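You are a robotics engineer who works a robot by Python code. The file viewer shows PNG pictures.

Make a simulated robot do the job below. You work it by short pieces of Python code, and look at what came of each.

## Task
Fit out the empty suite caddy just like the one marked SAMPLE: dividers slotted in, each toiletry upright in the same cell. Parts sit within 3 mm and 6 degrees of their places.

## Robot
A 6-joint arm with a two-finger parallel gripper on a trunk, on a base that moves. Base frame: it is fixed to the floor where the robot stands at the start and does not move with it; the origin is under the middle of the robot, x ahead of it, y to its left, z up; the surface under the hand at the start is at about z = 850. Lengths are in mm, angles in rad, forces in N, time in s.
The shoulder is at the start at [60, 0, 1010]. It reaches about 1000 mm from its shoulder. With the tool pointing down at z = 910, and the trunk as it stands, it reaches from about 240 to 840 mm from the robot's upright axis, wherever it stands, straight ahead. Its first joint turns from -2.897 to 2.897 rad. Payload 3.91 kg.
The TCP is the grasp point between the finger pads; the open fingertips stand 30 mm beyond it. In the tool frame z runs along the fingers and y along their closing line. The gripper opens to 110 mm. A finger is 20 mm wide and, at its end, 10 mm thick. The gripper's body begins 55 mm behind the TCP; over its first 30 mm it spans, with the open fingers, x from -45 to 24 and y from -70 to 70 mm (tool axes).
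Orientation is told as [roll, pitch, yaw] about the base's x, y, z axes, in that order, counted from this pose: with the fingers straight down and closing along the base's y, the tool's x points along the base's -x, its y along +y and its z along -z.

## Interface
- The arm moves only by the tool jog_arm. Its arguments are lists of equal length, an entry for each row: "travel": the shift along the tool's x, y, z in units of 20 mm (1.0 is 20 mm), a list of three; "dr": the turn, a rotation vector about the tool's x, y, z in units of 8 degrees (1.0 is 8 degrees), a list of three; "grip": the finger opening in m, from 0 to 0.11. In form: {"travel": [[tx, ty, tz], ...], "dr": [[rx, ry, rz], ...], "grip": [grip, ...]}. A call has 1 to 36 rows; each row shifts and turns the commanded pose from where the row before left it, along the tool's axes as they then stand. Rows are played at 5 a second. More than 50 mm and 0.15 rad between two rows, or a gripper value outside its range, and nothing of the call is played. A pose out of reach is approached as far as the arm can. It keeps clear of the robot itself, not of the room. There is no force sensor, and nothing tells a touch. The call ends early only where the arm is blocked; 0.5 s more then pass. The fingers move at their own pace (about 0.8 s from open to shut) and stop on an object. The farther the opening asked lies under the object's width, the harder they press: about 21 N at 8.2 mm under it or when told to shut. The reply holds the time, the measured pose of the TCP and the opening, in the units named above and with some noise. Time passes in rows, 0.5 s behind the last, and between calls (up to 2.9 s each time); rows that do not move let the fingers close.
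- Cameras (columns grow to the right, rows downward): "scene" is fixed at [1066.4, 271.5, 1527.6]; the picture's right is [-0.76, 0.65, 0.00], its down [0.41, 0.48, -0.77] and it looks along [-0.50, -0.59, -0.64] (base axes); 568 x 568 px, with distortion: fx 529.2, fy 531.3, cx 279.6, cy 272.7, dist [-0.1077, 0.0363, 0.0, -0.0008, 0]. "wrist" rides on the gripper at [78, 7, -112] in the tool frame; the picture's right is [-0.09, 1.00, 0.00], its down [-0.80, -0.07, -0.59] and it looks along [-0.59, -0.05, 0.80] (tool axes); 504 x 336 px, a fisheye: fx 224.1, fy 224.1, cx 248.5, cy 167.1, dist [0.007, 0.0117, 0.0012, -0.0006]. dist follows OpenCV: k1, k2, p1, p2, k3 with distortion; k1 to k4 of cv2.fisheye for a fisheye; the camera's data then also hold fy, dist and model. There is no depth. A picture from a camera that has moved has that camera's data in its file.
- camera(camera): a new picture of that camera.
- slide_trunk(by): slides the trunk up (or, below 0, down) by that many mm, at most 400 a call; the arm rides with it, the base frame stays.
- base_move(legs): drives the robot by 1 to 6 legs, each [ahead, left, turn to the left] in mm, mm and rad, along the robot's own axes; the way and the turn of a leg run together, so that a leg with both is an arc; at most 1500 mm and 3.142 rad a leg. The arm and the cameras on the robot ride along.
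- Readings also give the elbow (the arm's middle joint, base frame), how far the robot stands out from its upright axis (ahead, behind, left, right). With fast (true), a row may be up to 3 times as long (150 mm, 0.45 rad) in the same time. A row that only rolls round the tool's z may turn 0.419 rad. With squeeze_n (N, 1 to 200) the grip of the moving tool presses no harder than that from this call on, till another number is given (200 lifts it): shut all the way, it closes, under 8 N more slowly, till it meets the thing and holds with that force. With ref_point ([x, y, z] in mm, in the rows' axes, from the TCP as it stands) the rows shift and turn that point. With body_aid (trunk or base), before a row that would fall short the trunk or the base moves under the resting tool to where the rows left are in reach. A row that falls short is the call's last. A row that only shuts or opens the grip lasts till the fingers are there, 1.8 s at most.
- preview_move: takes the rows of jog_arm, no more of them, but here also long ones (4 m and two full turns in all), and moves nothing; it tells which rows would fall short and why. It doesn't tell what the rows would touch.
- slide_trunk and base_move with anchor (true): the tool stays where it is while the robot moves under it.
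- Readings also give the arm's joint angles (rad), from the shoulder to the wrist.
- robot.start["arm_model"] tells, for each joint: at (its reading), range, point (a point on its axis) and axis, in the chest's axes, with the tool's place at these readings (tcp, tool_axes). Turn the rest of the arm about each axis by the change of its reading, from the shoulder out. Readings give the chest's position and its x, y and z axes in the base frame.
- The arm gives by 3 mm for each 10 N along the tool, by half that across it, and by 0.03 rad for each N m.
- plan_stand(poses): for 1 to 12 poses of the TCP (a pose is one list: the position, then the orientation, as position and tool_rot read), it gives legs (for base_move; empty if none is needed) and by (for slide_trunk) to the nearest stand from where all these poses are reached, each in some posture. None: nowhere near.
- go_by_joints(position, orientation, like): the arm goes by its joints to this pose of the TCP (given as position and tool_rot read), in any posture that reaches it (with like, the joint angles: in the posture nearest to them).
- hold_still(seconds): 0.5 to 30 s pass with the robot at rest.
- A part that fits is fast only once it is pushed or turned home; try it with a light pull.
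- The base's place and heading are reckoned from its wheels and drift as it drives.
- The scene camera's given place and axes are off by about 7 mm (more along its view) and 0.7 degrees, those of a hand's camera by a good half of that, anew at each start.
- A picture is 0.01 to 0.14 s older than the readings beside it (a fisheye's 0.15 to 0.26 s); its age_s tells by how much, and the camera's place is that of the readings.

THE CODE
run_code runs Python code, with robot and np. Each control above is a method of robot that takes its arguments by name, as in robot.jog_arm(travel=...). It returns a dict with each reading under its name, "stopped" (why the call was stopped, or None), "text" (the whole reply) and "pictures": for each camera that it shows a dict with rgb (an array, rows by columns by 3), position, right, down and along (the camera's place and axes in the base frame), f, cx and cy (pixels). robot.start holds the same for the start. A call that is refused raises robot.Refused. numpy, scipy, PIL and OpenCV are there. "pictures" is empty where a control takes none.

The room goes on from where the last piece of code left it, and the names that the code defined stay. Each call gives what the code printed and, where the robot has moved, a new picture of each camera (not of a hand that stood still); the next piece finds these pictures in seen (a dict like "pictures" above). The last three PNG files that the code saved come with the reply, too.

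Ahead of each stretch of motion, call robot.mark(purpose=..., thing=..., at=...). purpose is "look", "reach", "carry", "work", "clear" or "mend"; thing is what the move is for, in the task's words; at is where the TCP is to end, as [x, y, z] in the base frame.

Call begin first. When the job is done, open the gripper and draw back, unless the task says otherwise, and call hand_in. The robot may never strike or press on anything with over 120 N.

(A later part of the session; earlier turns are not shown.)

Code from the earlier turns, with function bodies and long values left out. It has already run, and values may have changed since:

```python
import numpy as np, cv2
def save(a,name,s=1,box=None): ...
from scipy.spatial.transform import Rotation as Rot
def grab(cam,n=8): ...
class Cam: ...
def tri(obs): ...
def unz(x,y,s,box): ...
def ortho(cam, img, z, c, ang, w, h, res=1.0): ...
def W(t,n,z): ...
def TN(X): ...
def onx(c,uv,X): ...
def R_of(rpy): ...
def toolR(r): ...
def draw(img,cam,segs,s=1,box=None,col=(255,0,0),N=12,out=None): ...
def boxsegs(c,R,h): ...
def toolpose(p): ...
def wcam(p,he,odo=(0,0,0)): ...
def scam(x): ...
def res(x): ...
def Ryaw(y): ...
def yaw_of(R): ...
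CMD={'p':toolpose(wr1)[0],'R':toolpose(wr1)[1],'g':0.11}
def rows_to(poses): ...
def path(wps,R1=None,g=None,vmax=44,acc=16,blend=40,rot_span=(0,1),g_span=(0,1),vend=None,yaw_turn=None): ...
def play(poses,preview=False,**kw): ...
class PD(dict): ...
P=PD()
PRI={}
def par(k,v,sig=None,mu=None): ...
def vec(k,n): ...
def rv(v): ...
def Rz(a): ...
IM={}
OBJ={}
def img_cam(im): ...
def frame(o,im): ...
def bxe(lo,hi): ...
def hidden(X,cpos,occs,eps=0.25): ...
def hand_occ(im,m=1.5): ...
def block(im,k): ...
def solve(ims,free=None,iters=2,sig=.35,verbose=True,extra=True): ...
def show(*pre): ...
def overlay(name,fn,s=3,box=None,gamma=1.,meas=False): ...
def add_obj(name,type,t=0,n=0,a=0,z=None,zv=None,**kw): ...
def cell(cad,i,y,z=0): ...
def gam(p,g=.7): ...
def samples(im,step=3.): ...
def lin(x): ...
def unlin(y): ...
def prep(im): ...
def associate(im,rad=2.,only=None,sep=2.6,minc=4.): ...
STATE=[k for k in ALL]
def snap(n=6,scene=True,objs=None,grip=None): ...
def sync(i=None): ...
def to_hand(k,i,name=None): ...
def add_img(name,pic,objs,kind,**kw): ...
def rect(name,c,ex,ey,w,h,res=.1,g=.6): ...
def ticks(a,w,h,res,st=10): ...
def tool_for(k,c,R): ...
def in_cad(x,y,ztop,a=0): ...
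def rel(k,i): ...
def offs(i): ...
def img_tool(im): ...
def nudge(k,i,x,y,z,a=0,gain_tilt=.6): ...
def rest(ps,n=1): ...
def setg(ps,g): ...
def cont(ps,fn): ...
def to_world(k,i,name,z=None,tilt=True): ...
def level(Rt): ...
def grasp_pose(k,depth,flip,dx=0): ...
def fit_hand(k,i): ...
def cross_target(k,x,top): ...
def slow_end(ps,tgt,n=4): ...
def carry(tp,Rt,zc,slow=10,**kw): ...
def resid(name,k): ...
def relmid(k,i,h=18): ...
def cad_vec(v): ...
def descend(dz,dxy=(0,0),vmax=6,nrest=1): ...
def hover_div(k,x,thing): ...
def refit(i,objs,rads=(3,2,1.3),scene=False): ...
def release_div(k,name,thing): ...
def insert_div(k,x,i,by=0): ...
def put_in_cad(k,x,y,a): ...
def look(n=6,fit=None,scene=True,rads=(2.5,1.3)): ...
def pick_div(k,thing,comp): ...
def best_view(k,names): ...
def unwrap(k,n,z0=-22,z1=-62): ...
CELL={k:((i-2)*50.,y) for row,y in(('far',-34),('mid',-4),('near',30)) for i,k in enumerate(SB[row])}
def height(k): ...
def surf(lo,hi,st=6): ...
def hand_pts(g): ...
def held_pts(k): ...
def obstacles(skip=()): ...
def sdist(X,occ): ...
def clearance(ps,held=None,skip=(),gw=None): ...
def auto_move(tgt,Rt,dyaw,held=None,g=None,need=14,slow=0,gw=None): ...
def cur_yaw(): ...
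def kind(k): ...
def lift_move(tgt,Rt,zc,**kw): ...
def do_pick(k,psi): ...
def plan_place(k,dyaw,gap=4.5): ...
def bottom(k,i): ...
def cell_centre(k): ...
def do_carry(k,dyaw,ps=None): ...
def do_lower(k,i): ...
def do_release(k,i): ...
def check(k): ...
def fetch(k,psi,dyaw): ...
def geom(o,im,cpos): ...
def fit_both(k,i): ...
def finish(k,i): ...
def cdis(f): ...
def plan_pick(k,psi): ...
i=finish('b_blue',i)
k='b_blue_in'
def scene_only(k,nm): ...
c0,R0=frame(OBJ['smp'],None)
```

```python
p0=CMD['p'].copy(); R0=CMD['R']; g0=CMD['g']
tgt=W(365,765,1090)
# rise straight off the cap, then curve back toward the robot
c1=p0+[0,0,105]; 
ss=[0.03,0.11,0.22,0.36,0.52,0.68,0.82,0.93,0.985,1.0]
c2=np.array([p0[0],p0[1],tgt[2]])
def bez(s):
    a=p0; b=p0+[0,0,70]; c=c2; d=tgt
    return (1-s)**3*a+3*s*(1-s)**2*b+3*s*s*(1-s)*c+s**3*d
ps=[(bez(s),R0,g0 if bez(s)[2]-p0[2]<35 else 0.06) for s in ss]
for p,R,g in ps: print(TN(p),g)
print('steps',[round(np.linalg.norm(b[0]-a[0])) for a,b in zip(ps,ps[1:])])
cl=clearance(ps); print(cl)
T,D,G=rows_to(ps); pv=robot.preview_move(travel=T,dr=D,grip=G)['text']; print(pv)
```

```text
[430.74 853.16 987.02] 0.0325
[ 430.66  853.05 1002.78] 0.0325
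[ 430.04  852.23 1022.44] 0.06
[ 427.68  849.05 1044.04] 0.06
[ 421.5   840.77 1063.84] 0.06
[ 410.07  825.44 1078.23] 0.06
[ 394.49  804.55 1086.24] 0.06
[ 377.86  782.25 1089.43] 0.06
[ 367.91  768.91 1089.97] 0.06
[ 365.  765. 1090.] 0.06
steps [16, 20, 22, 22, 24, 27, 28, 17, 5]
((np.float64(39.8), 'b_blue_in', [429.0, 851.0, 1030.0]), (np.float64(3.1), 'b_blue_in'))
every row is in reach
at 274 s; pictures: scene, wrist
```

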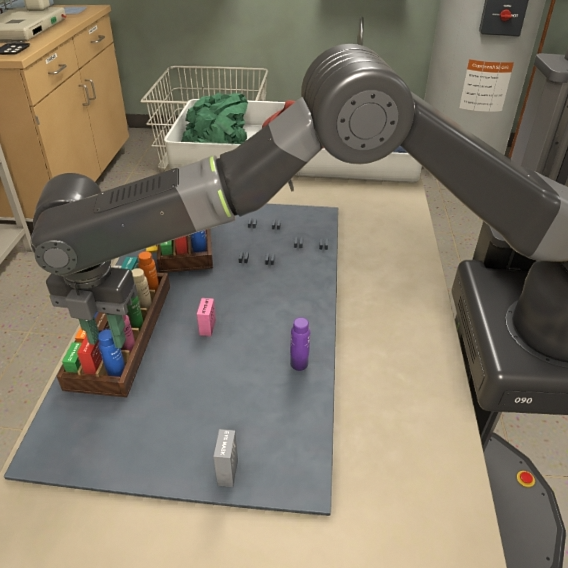

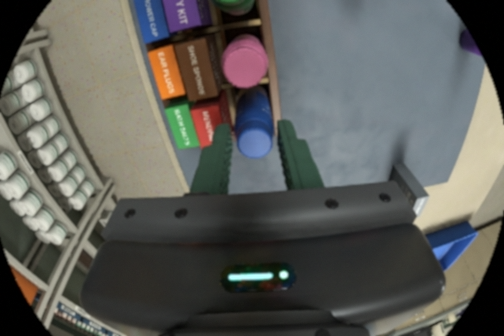

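```python
robot.mark(purpose='clear',thing='the filled suite caddy',at=list(map(float,tgt)))
play(rest(ps,2))
i=look(fit=[])
save(gam(IM['s%d'%i]['pic'],0.8),'c.png',5,(40,150,250,410))
save(gam(IM['w%d'%i]['pic'],0.8),'b.png',5,(60,0,300,210))
overlay('w%d'%i,'a.png',5,(60,0,300,210))
```

```text
t 276.1 rows 12 tnz [ 363.53  766.74 1088.6 ] err [-1.47  1.74 -1.4 ] rot err mrad [ 0.09 -1.    3.14] grip 60.2 trunk [-533.0, 7.0] q [1.412, 0.84, 0.0, 1.016, -0.003, 1.286, -1.325]
pic 105 tool [ 365.49  766.79 1090.06] yaw -90.7 err [0.49 1.79 0.06] [-1.12 -0.69  1.69]
{'w105': (560, 0.22)}
 true tool [ 364.78  766.96 1088.65] true-cmd [-0.22  1.96 -1.35] [-1.54  0.05  2.19]
at 276 s; pictures: scene, wrist, c.png, b.png, a.png
```

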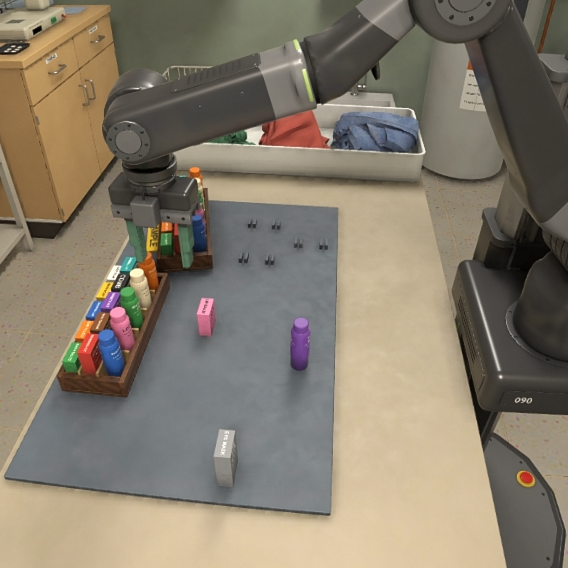

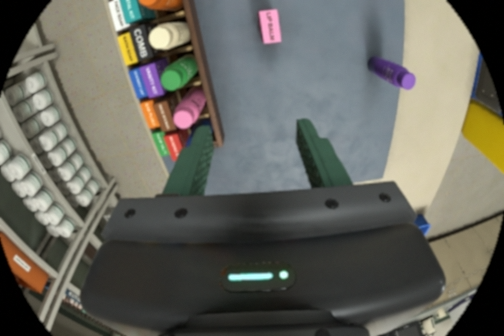

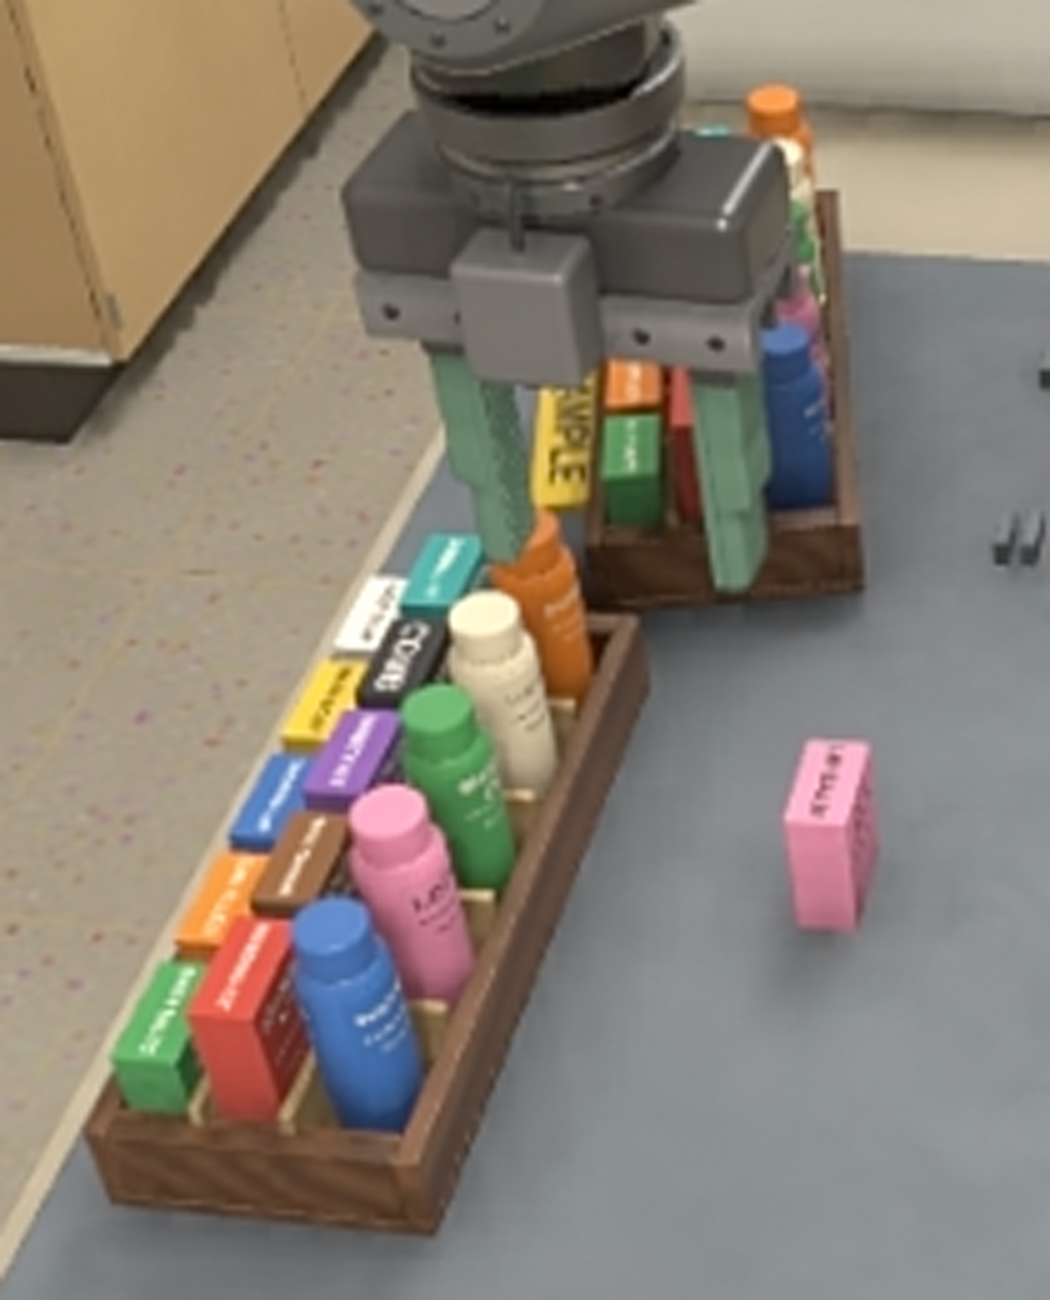

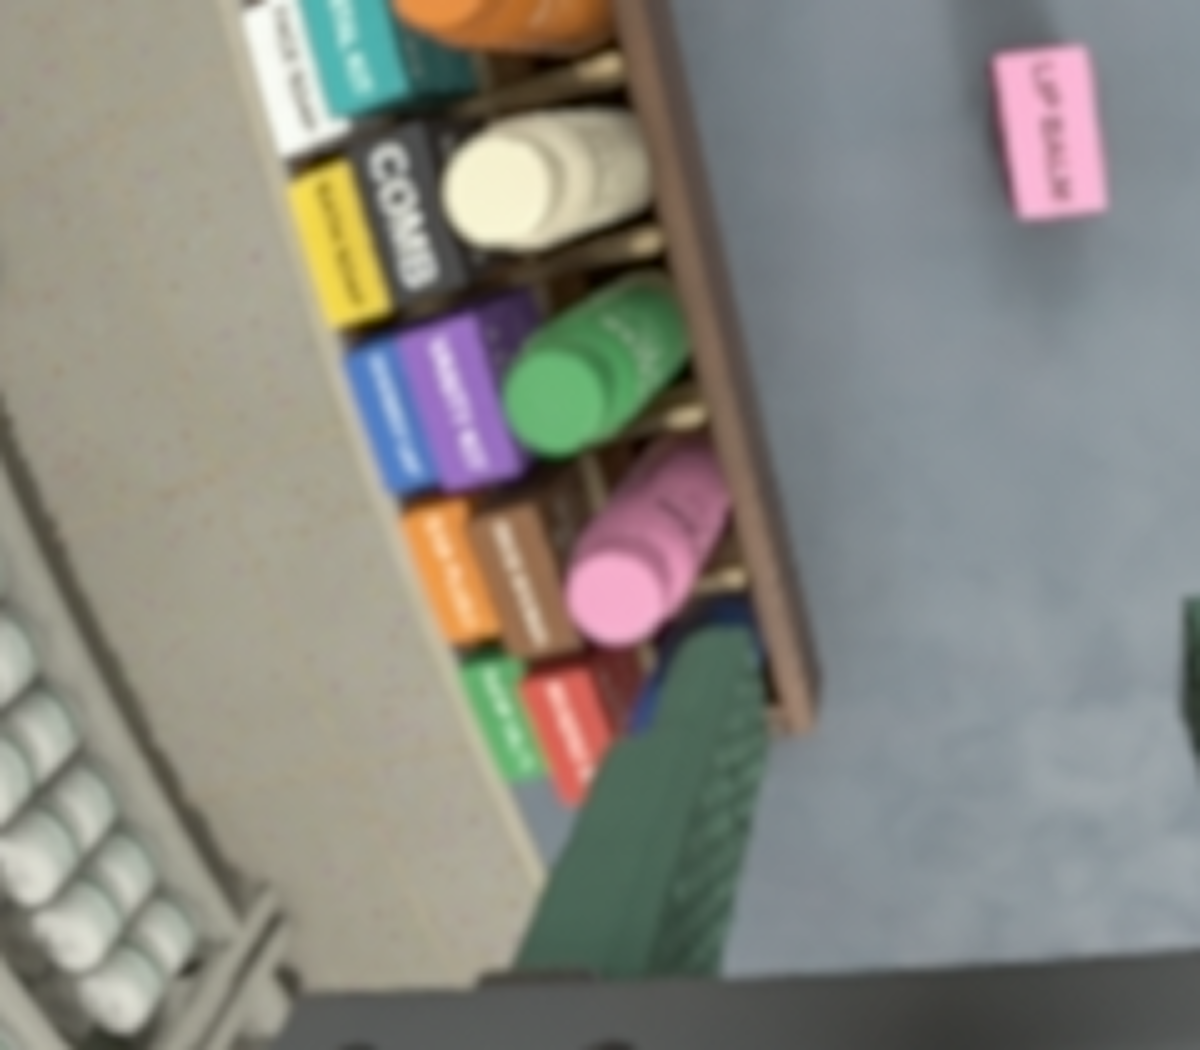

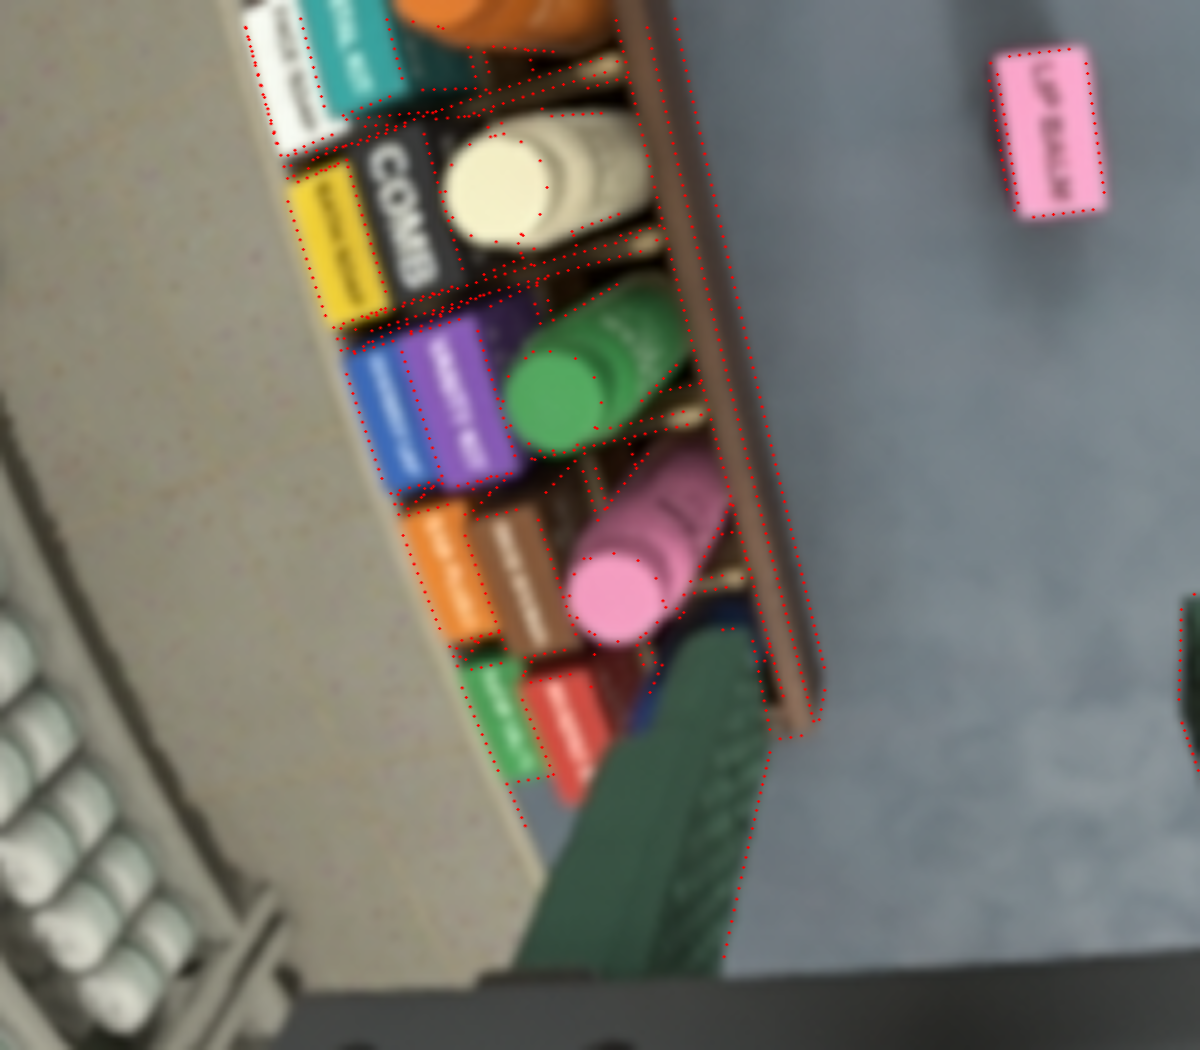

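```python
ins=[k for k in STATE if k.endswith('_in')]
for k in ins:
    for q in 'tn': PRI[k+'.'+q]=(P[k+'.'+q],4.0)
ims=['w78','w82','w86','w88','w90','w94','w96','w98','w100','w102','w104','w105','s105','s101']
def fr(q): return any(q.startswith(k+'.') for k in ins) or any(q.startswith(n+'.') for n in ims if n[0]=='w')
for rad in (1.8,1.2):
    for n_ in ims: associate(IM[n_],rad)
    solve(ims,free=fr,verbose=False)
for k in ins:
    d,a=rel(k,i); cell=np.array(CELL[k[:-3]])
    print('%-12s'%k,np.round(d[:2]-cell,1),'dist %.1f'%np.linalg.norm(d[:2]-cell),'yaw %.1f'%np.degrees(a[2]/1e3))
print('blue bottle, scene only',scene_only('b_blue_in','s105'),'pink',scene_only('b_pink_in','s105'))
for k in ('pinkb','grey','b_purple'): check(k)
for k in ('L1c','L2c','S1c','S2c','S3c','S4c'): print(k,np.round(rel(k,i)[0],1))
A=gam(IM['s78']['pic'],0.8); save(A,'a.png',10,(140,160,230,280))
```

```text
purple_in    [-1.1 -0. ] dist 1.1 yaw 0.2
red_in       [-0.5 -0.3] dist 0.6 yaw 0.4
teal2_in     [-1.  -1.1] dist 1.5 yaw 0.9
blue_in      [ 0.6 -0.3] dist 0.6 yaw -0.6
orange_in    [0.2 0.3] dist 0.3 yaw 0.5
black_in     [-0.9  0.6] dist 1.1 yaw 0.5
yellow_in    [-0.2 -0.4] dist 0.5 yaw -0.2
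white_in     [-0.4  0.7] dist 0.8 yaw -0.0
green_in     [ 1.2 -0.1] dist 1.2 yaw 0.4
brown_in     [0.3 0.9] dist 0.9 yaw 0.8
b_cream_in   [0.9 0.8] dist 1.2 yaw -179.8
b_blue_in    [ 2.3 -0.4] dist 2.3 yaw 0.6
b_green_in   [0.2 0.2] dist 0.3 yaw 179.9
b_orange_in  [1.  0.3] dist 1.1 yaw 180.0
b_pink_in    [0.1 0.7] dist 0.7 yaw -179.9
blue bottle, scene only (array([-0.75, -0.1 ]), 27, 0.26) pink (array([ 0.98, -0.08]), 21, 0.15)
check pinkb shift [-0.23 -0.16 13.11] good 0.71 38 True
check grey shift [ 0.   -0.14 -4.71] good 0.82 61 True
check b_purple shift [ 0.13 -0.01  0.  ] good 0.6 30 True
L1c [-0.1 11.   7.2]
L2c [ -0.3 -19.    7.2]
S1c [74.9  0.1  7.2]
S2c [24.3  0.5  7.2]
S3c [-25.9   0.2   7.2]
S4c [-75.2   0.8   7.2]
at 276 s; pictures: a.png
```

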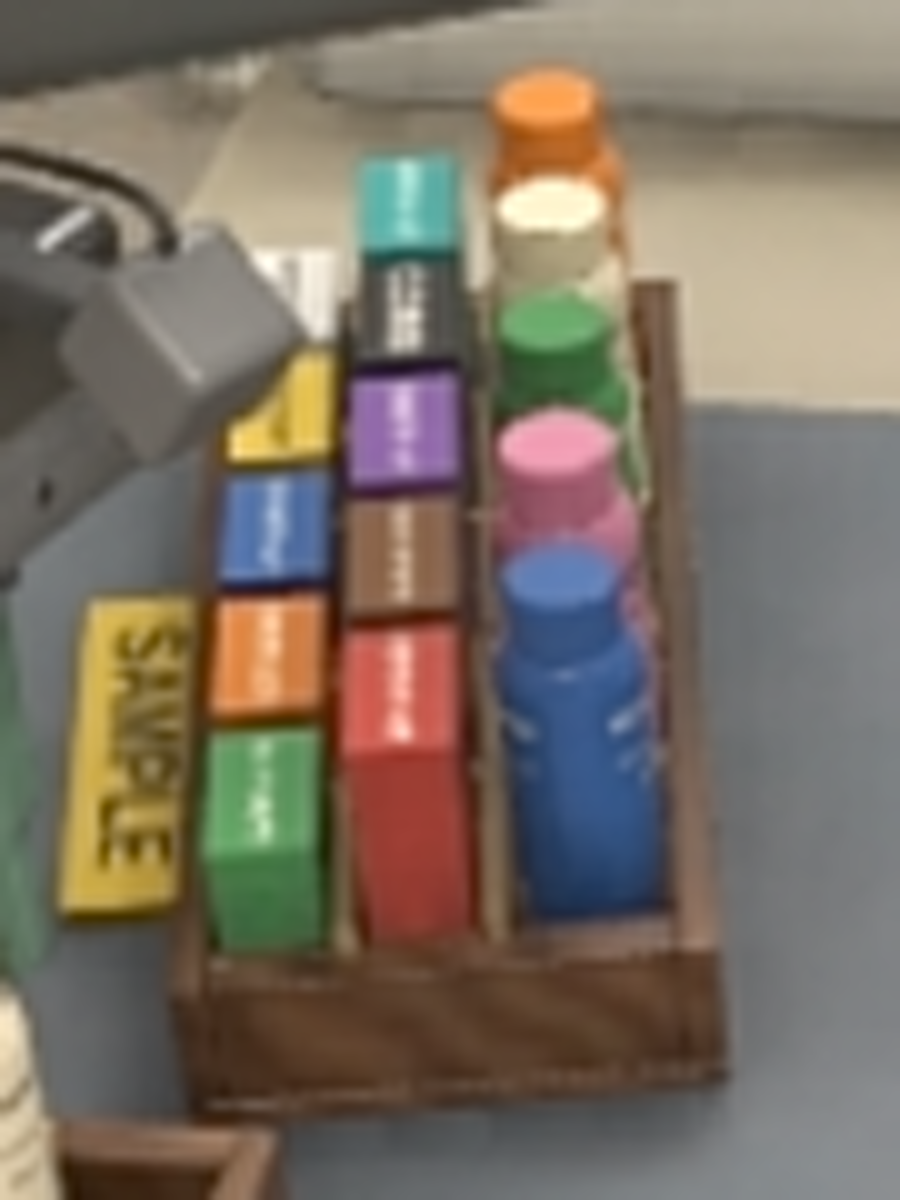

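Request:
hand_in()

```text
Handed in.
```

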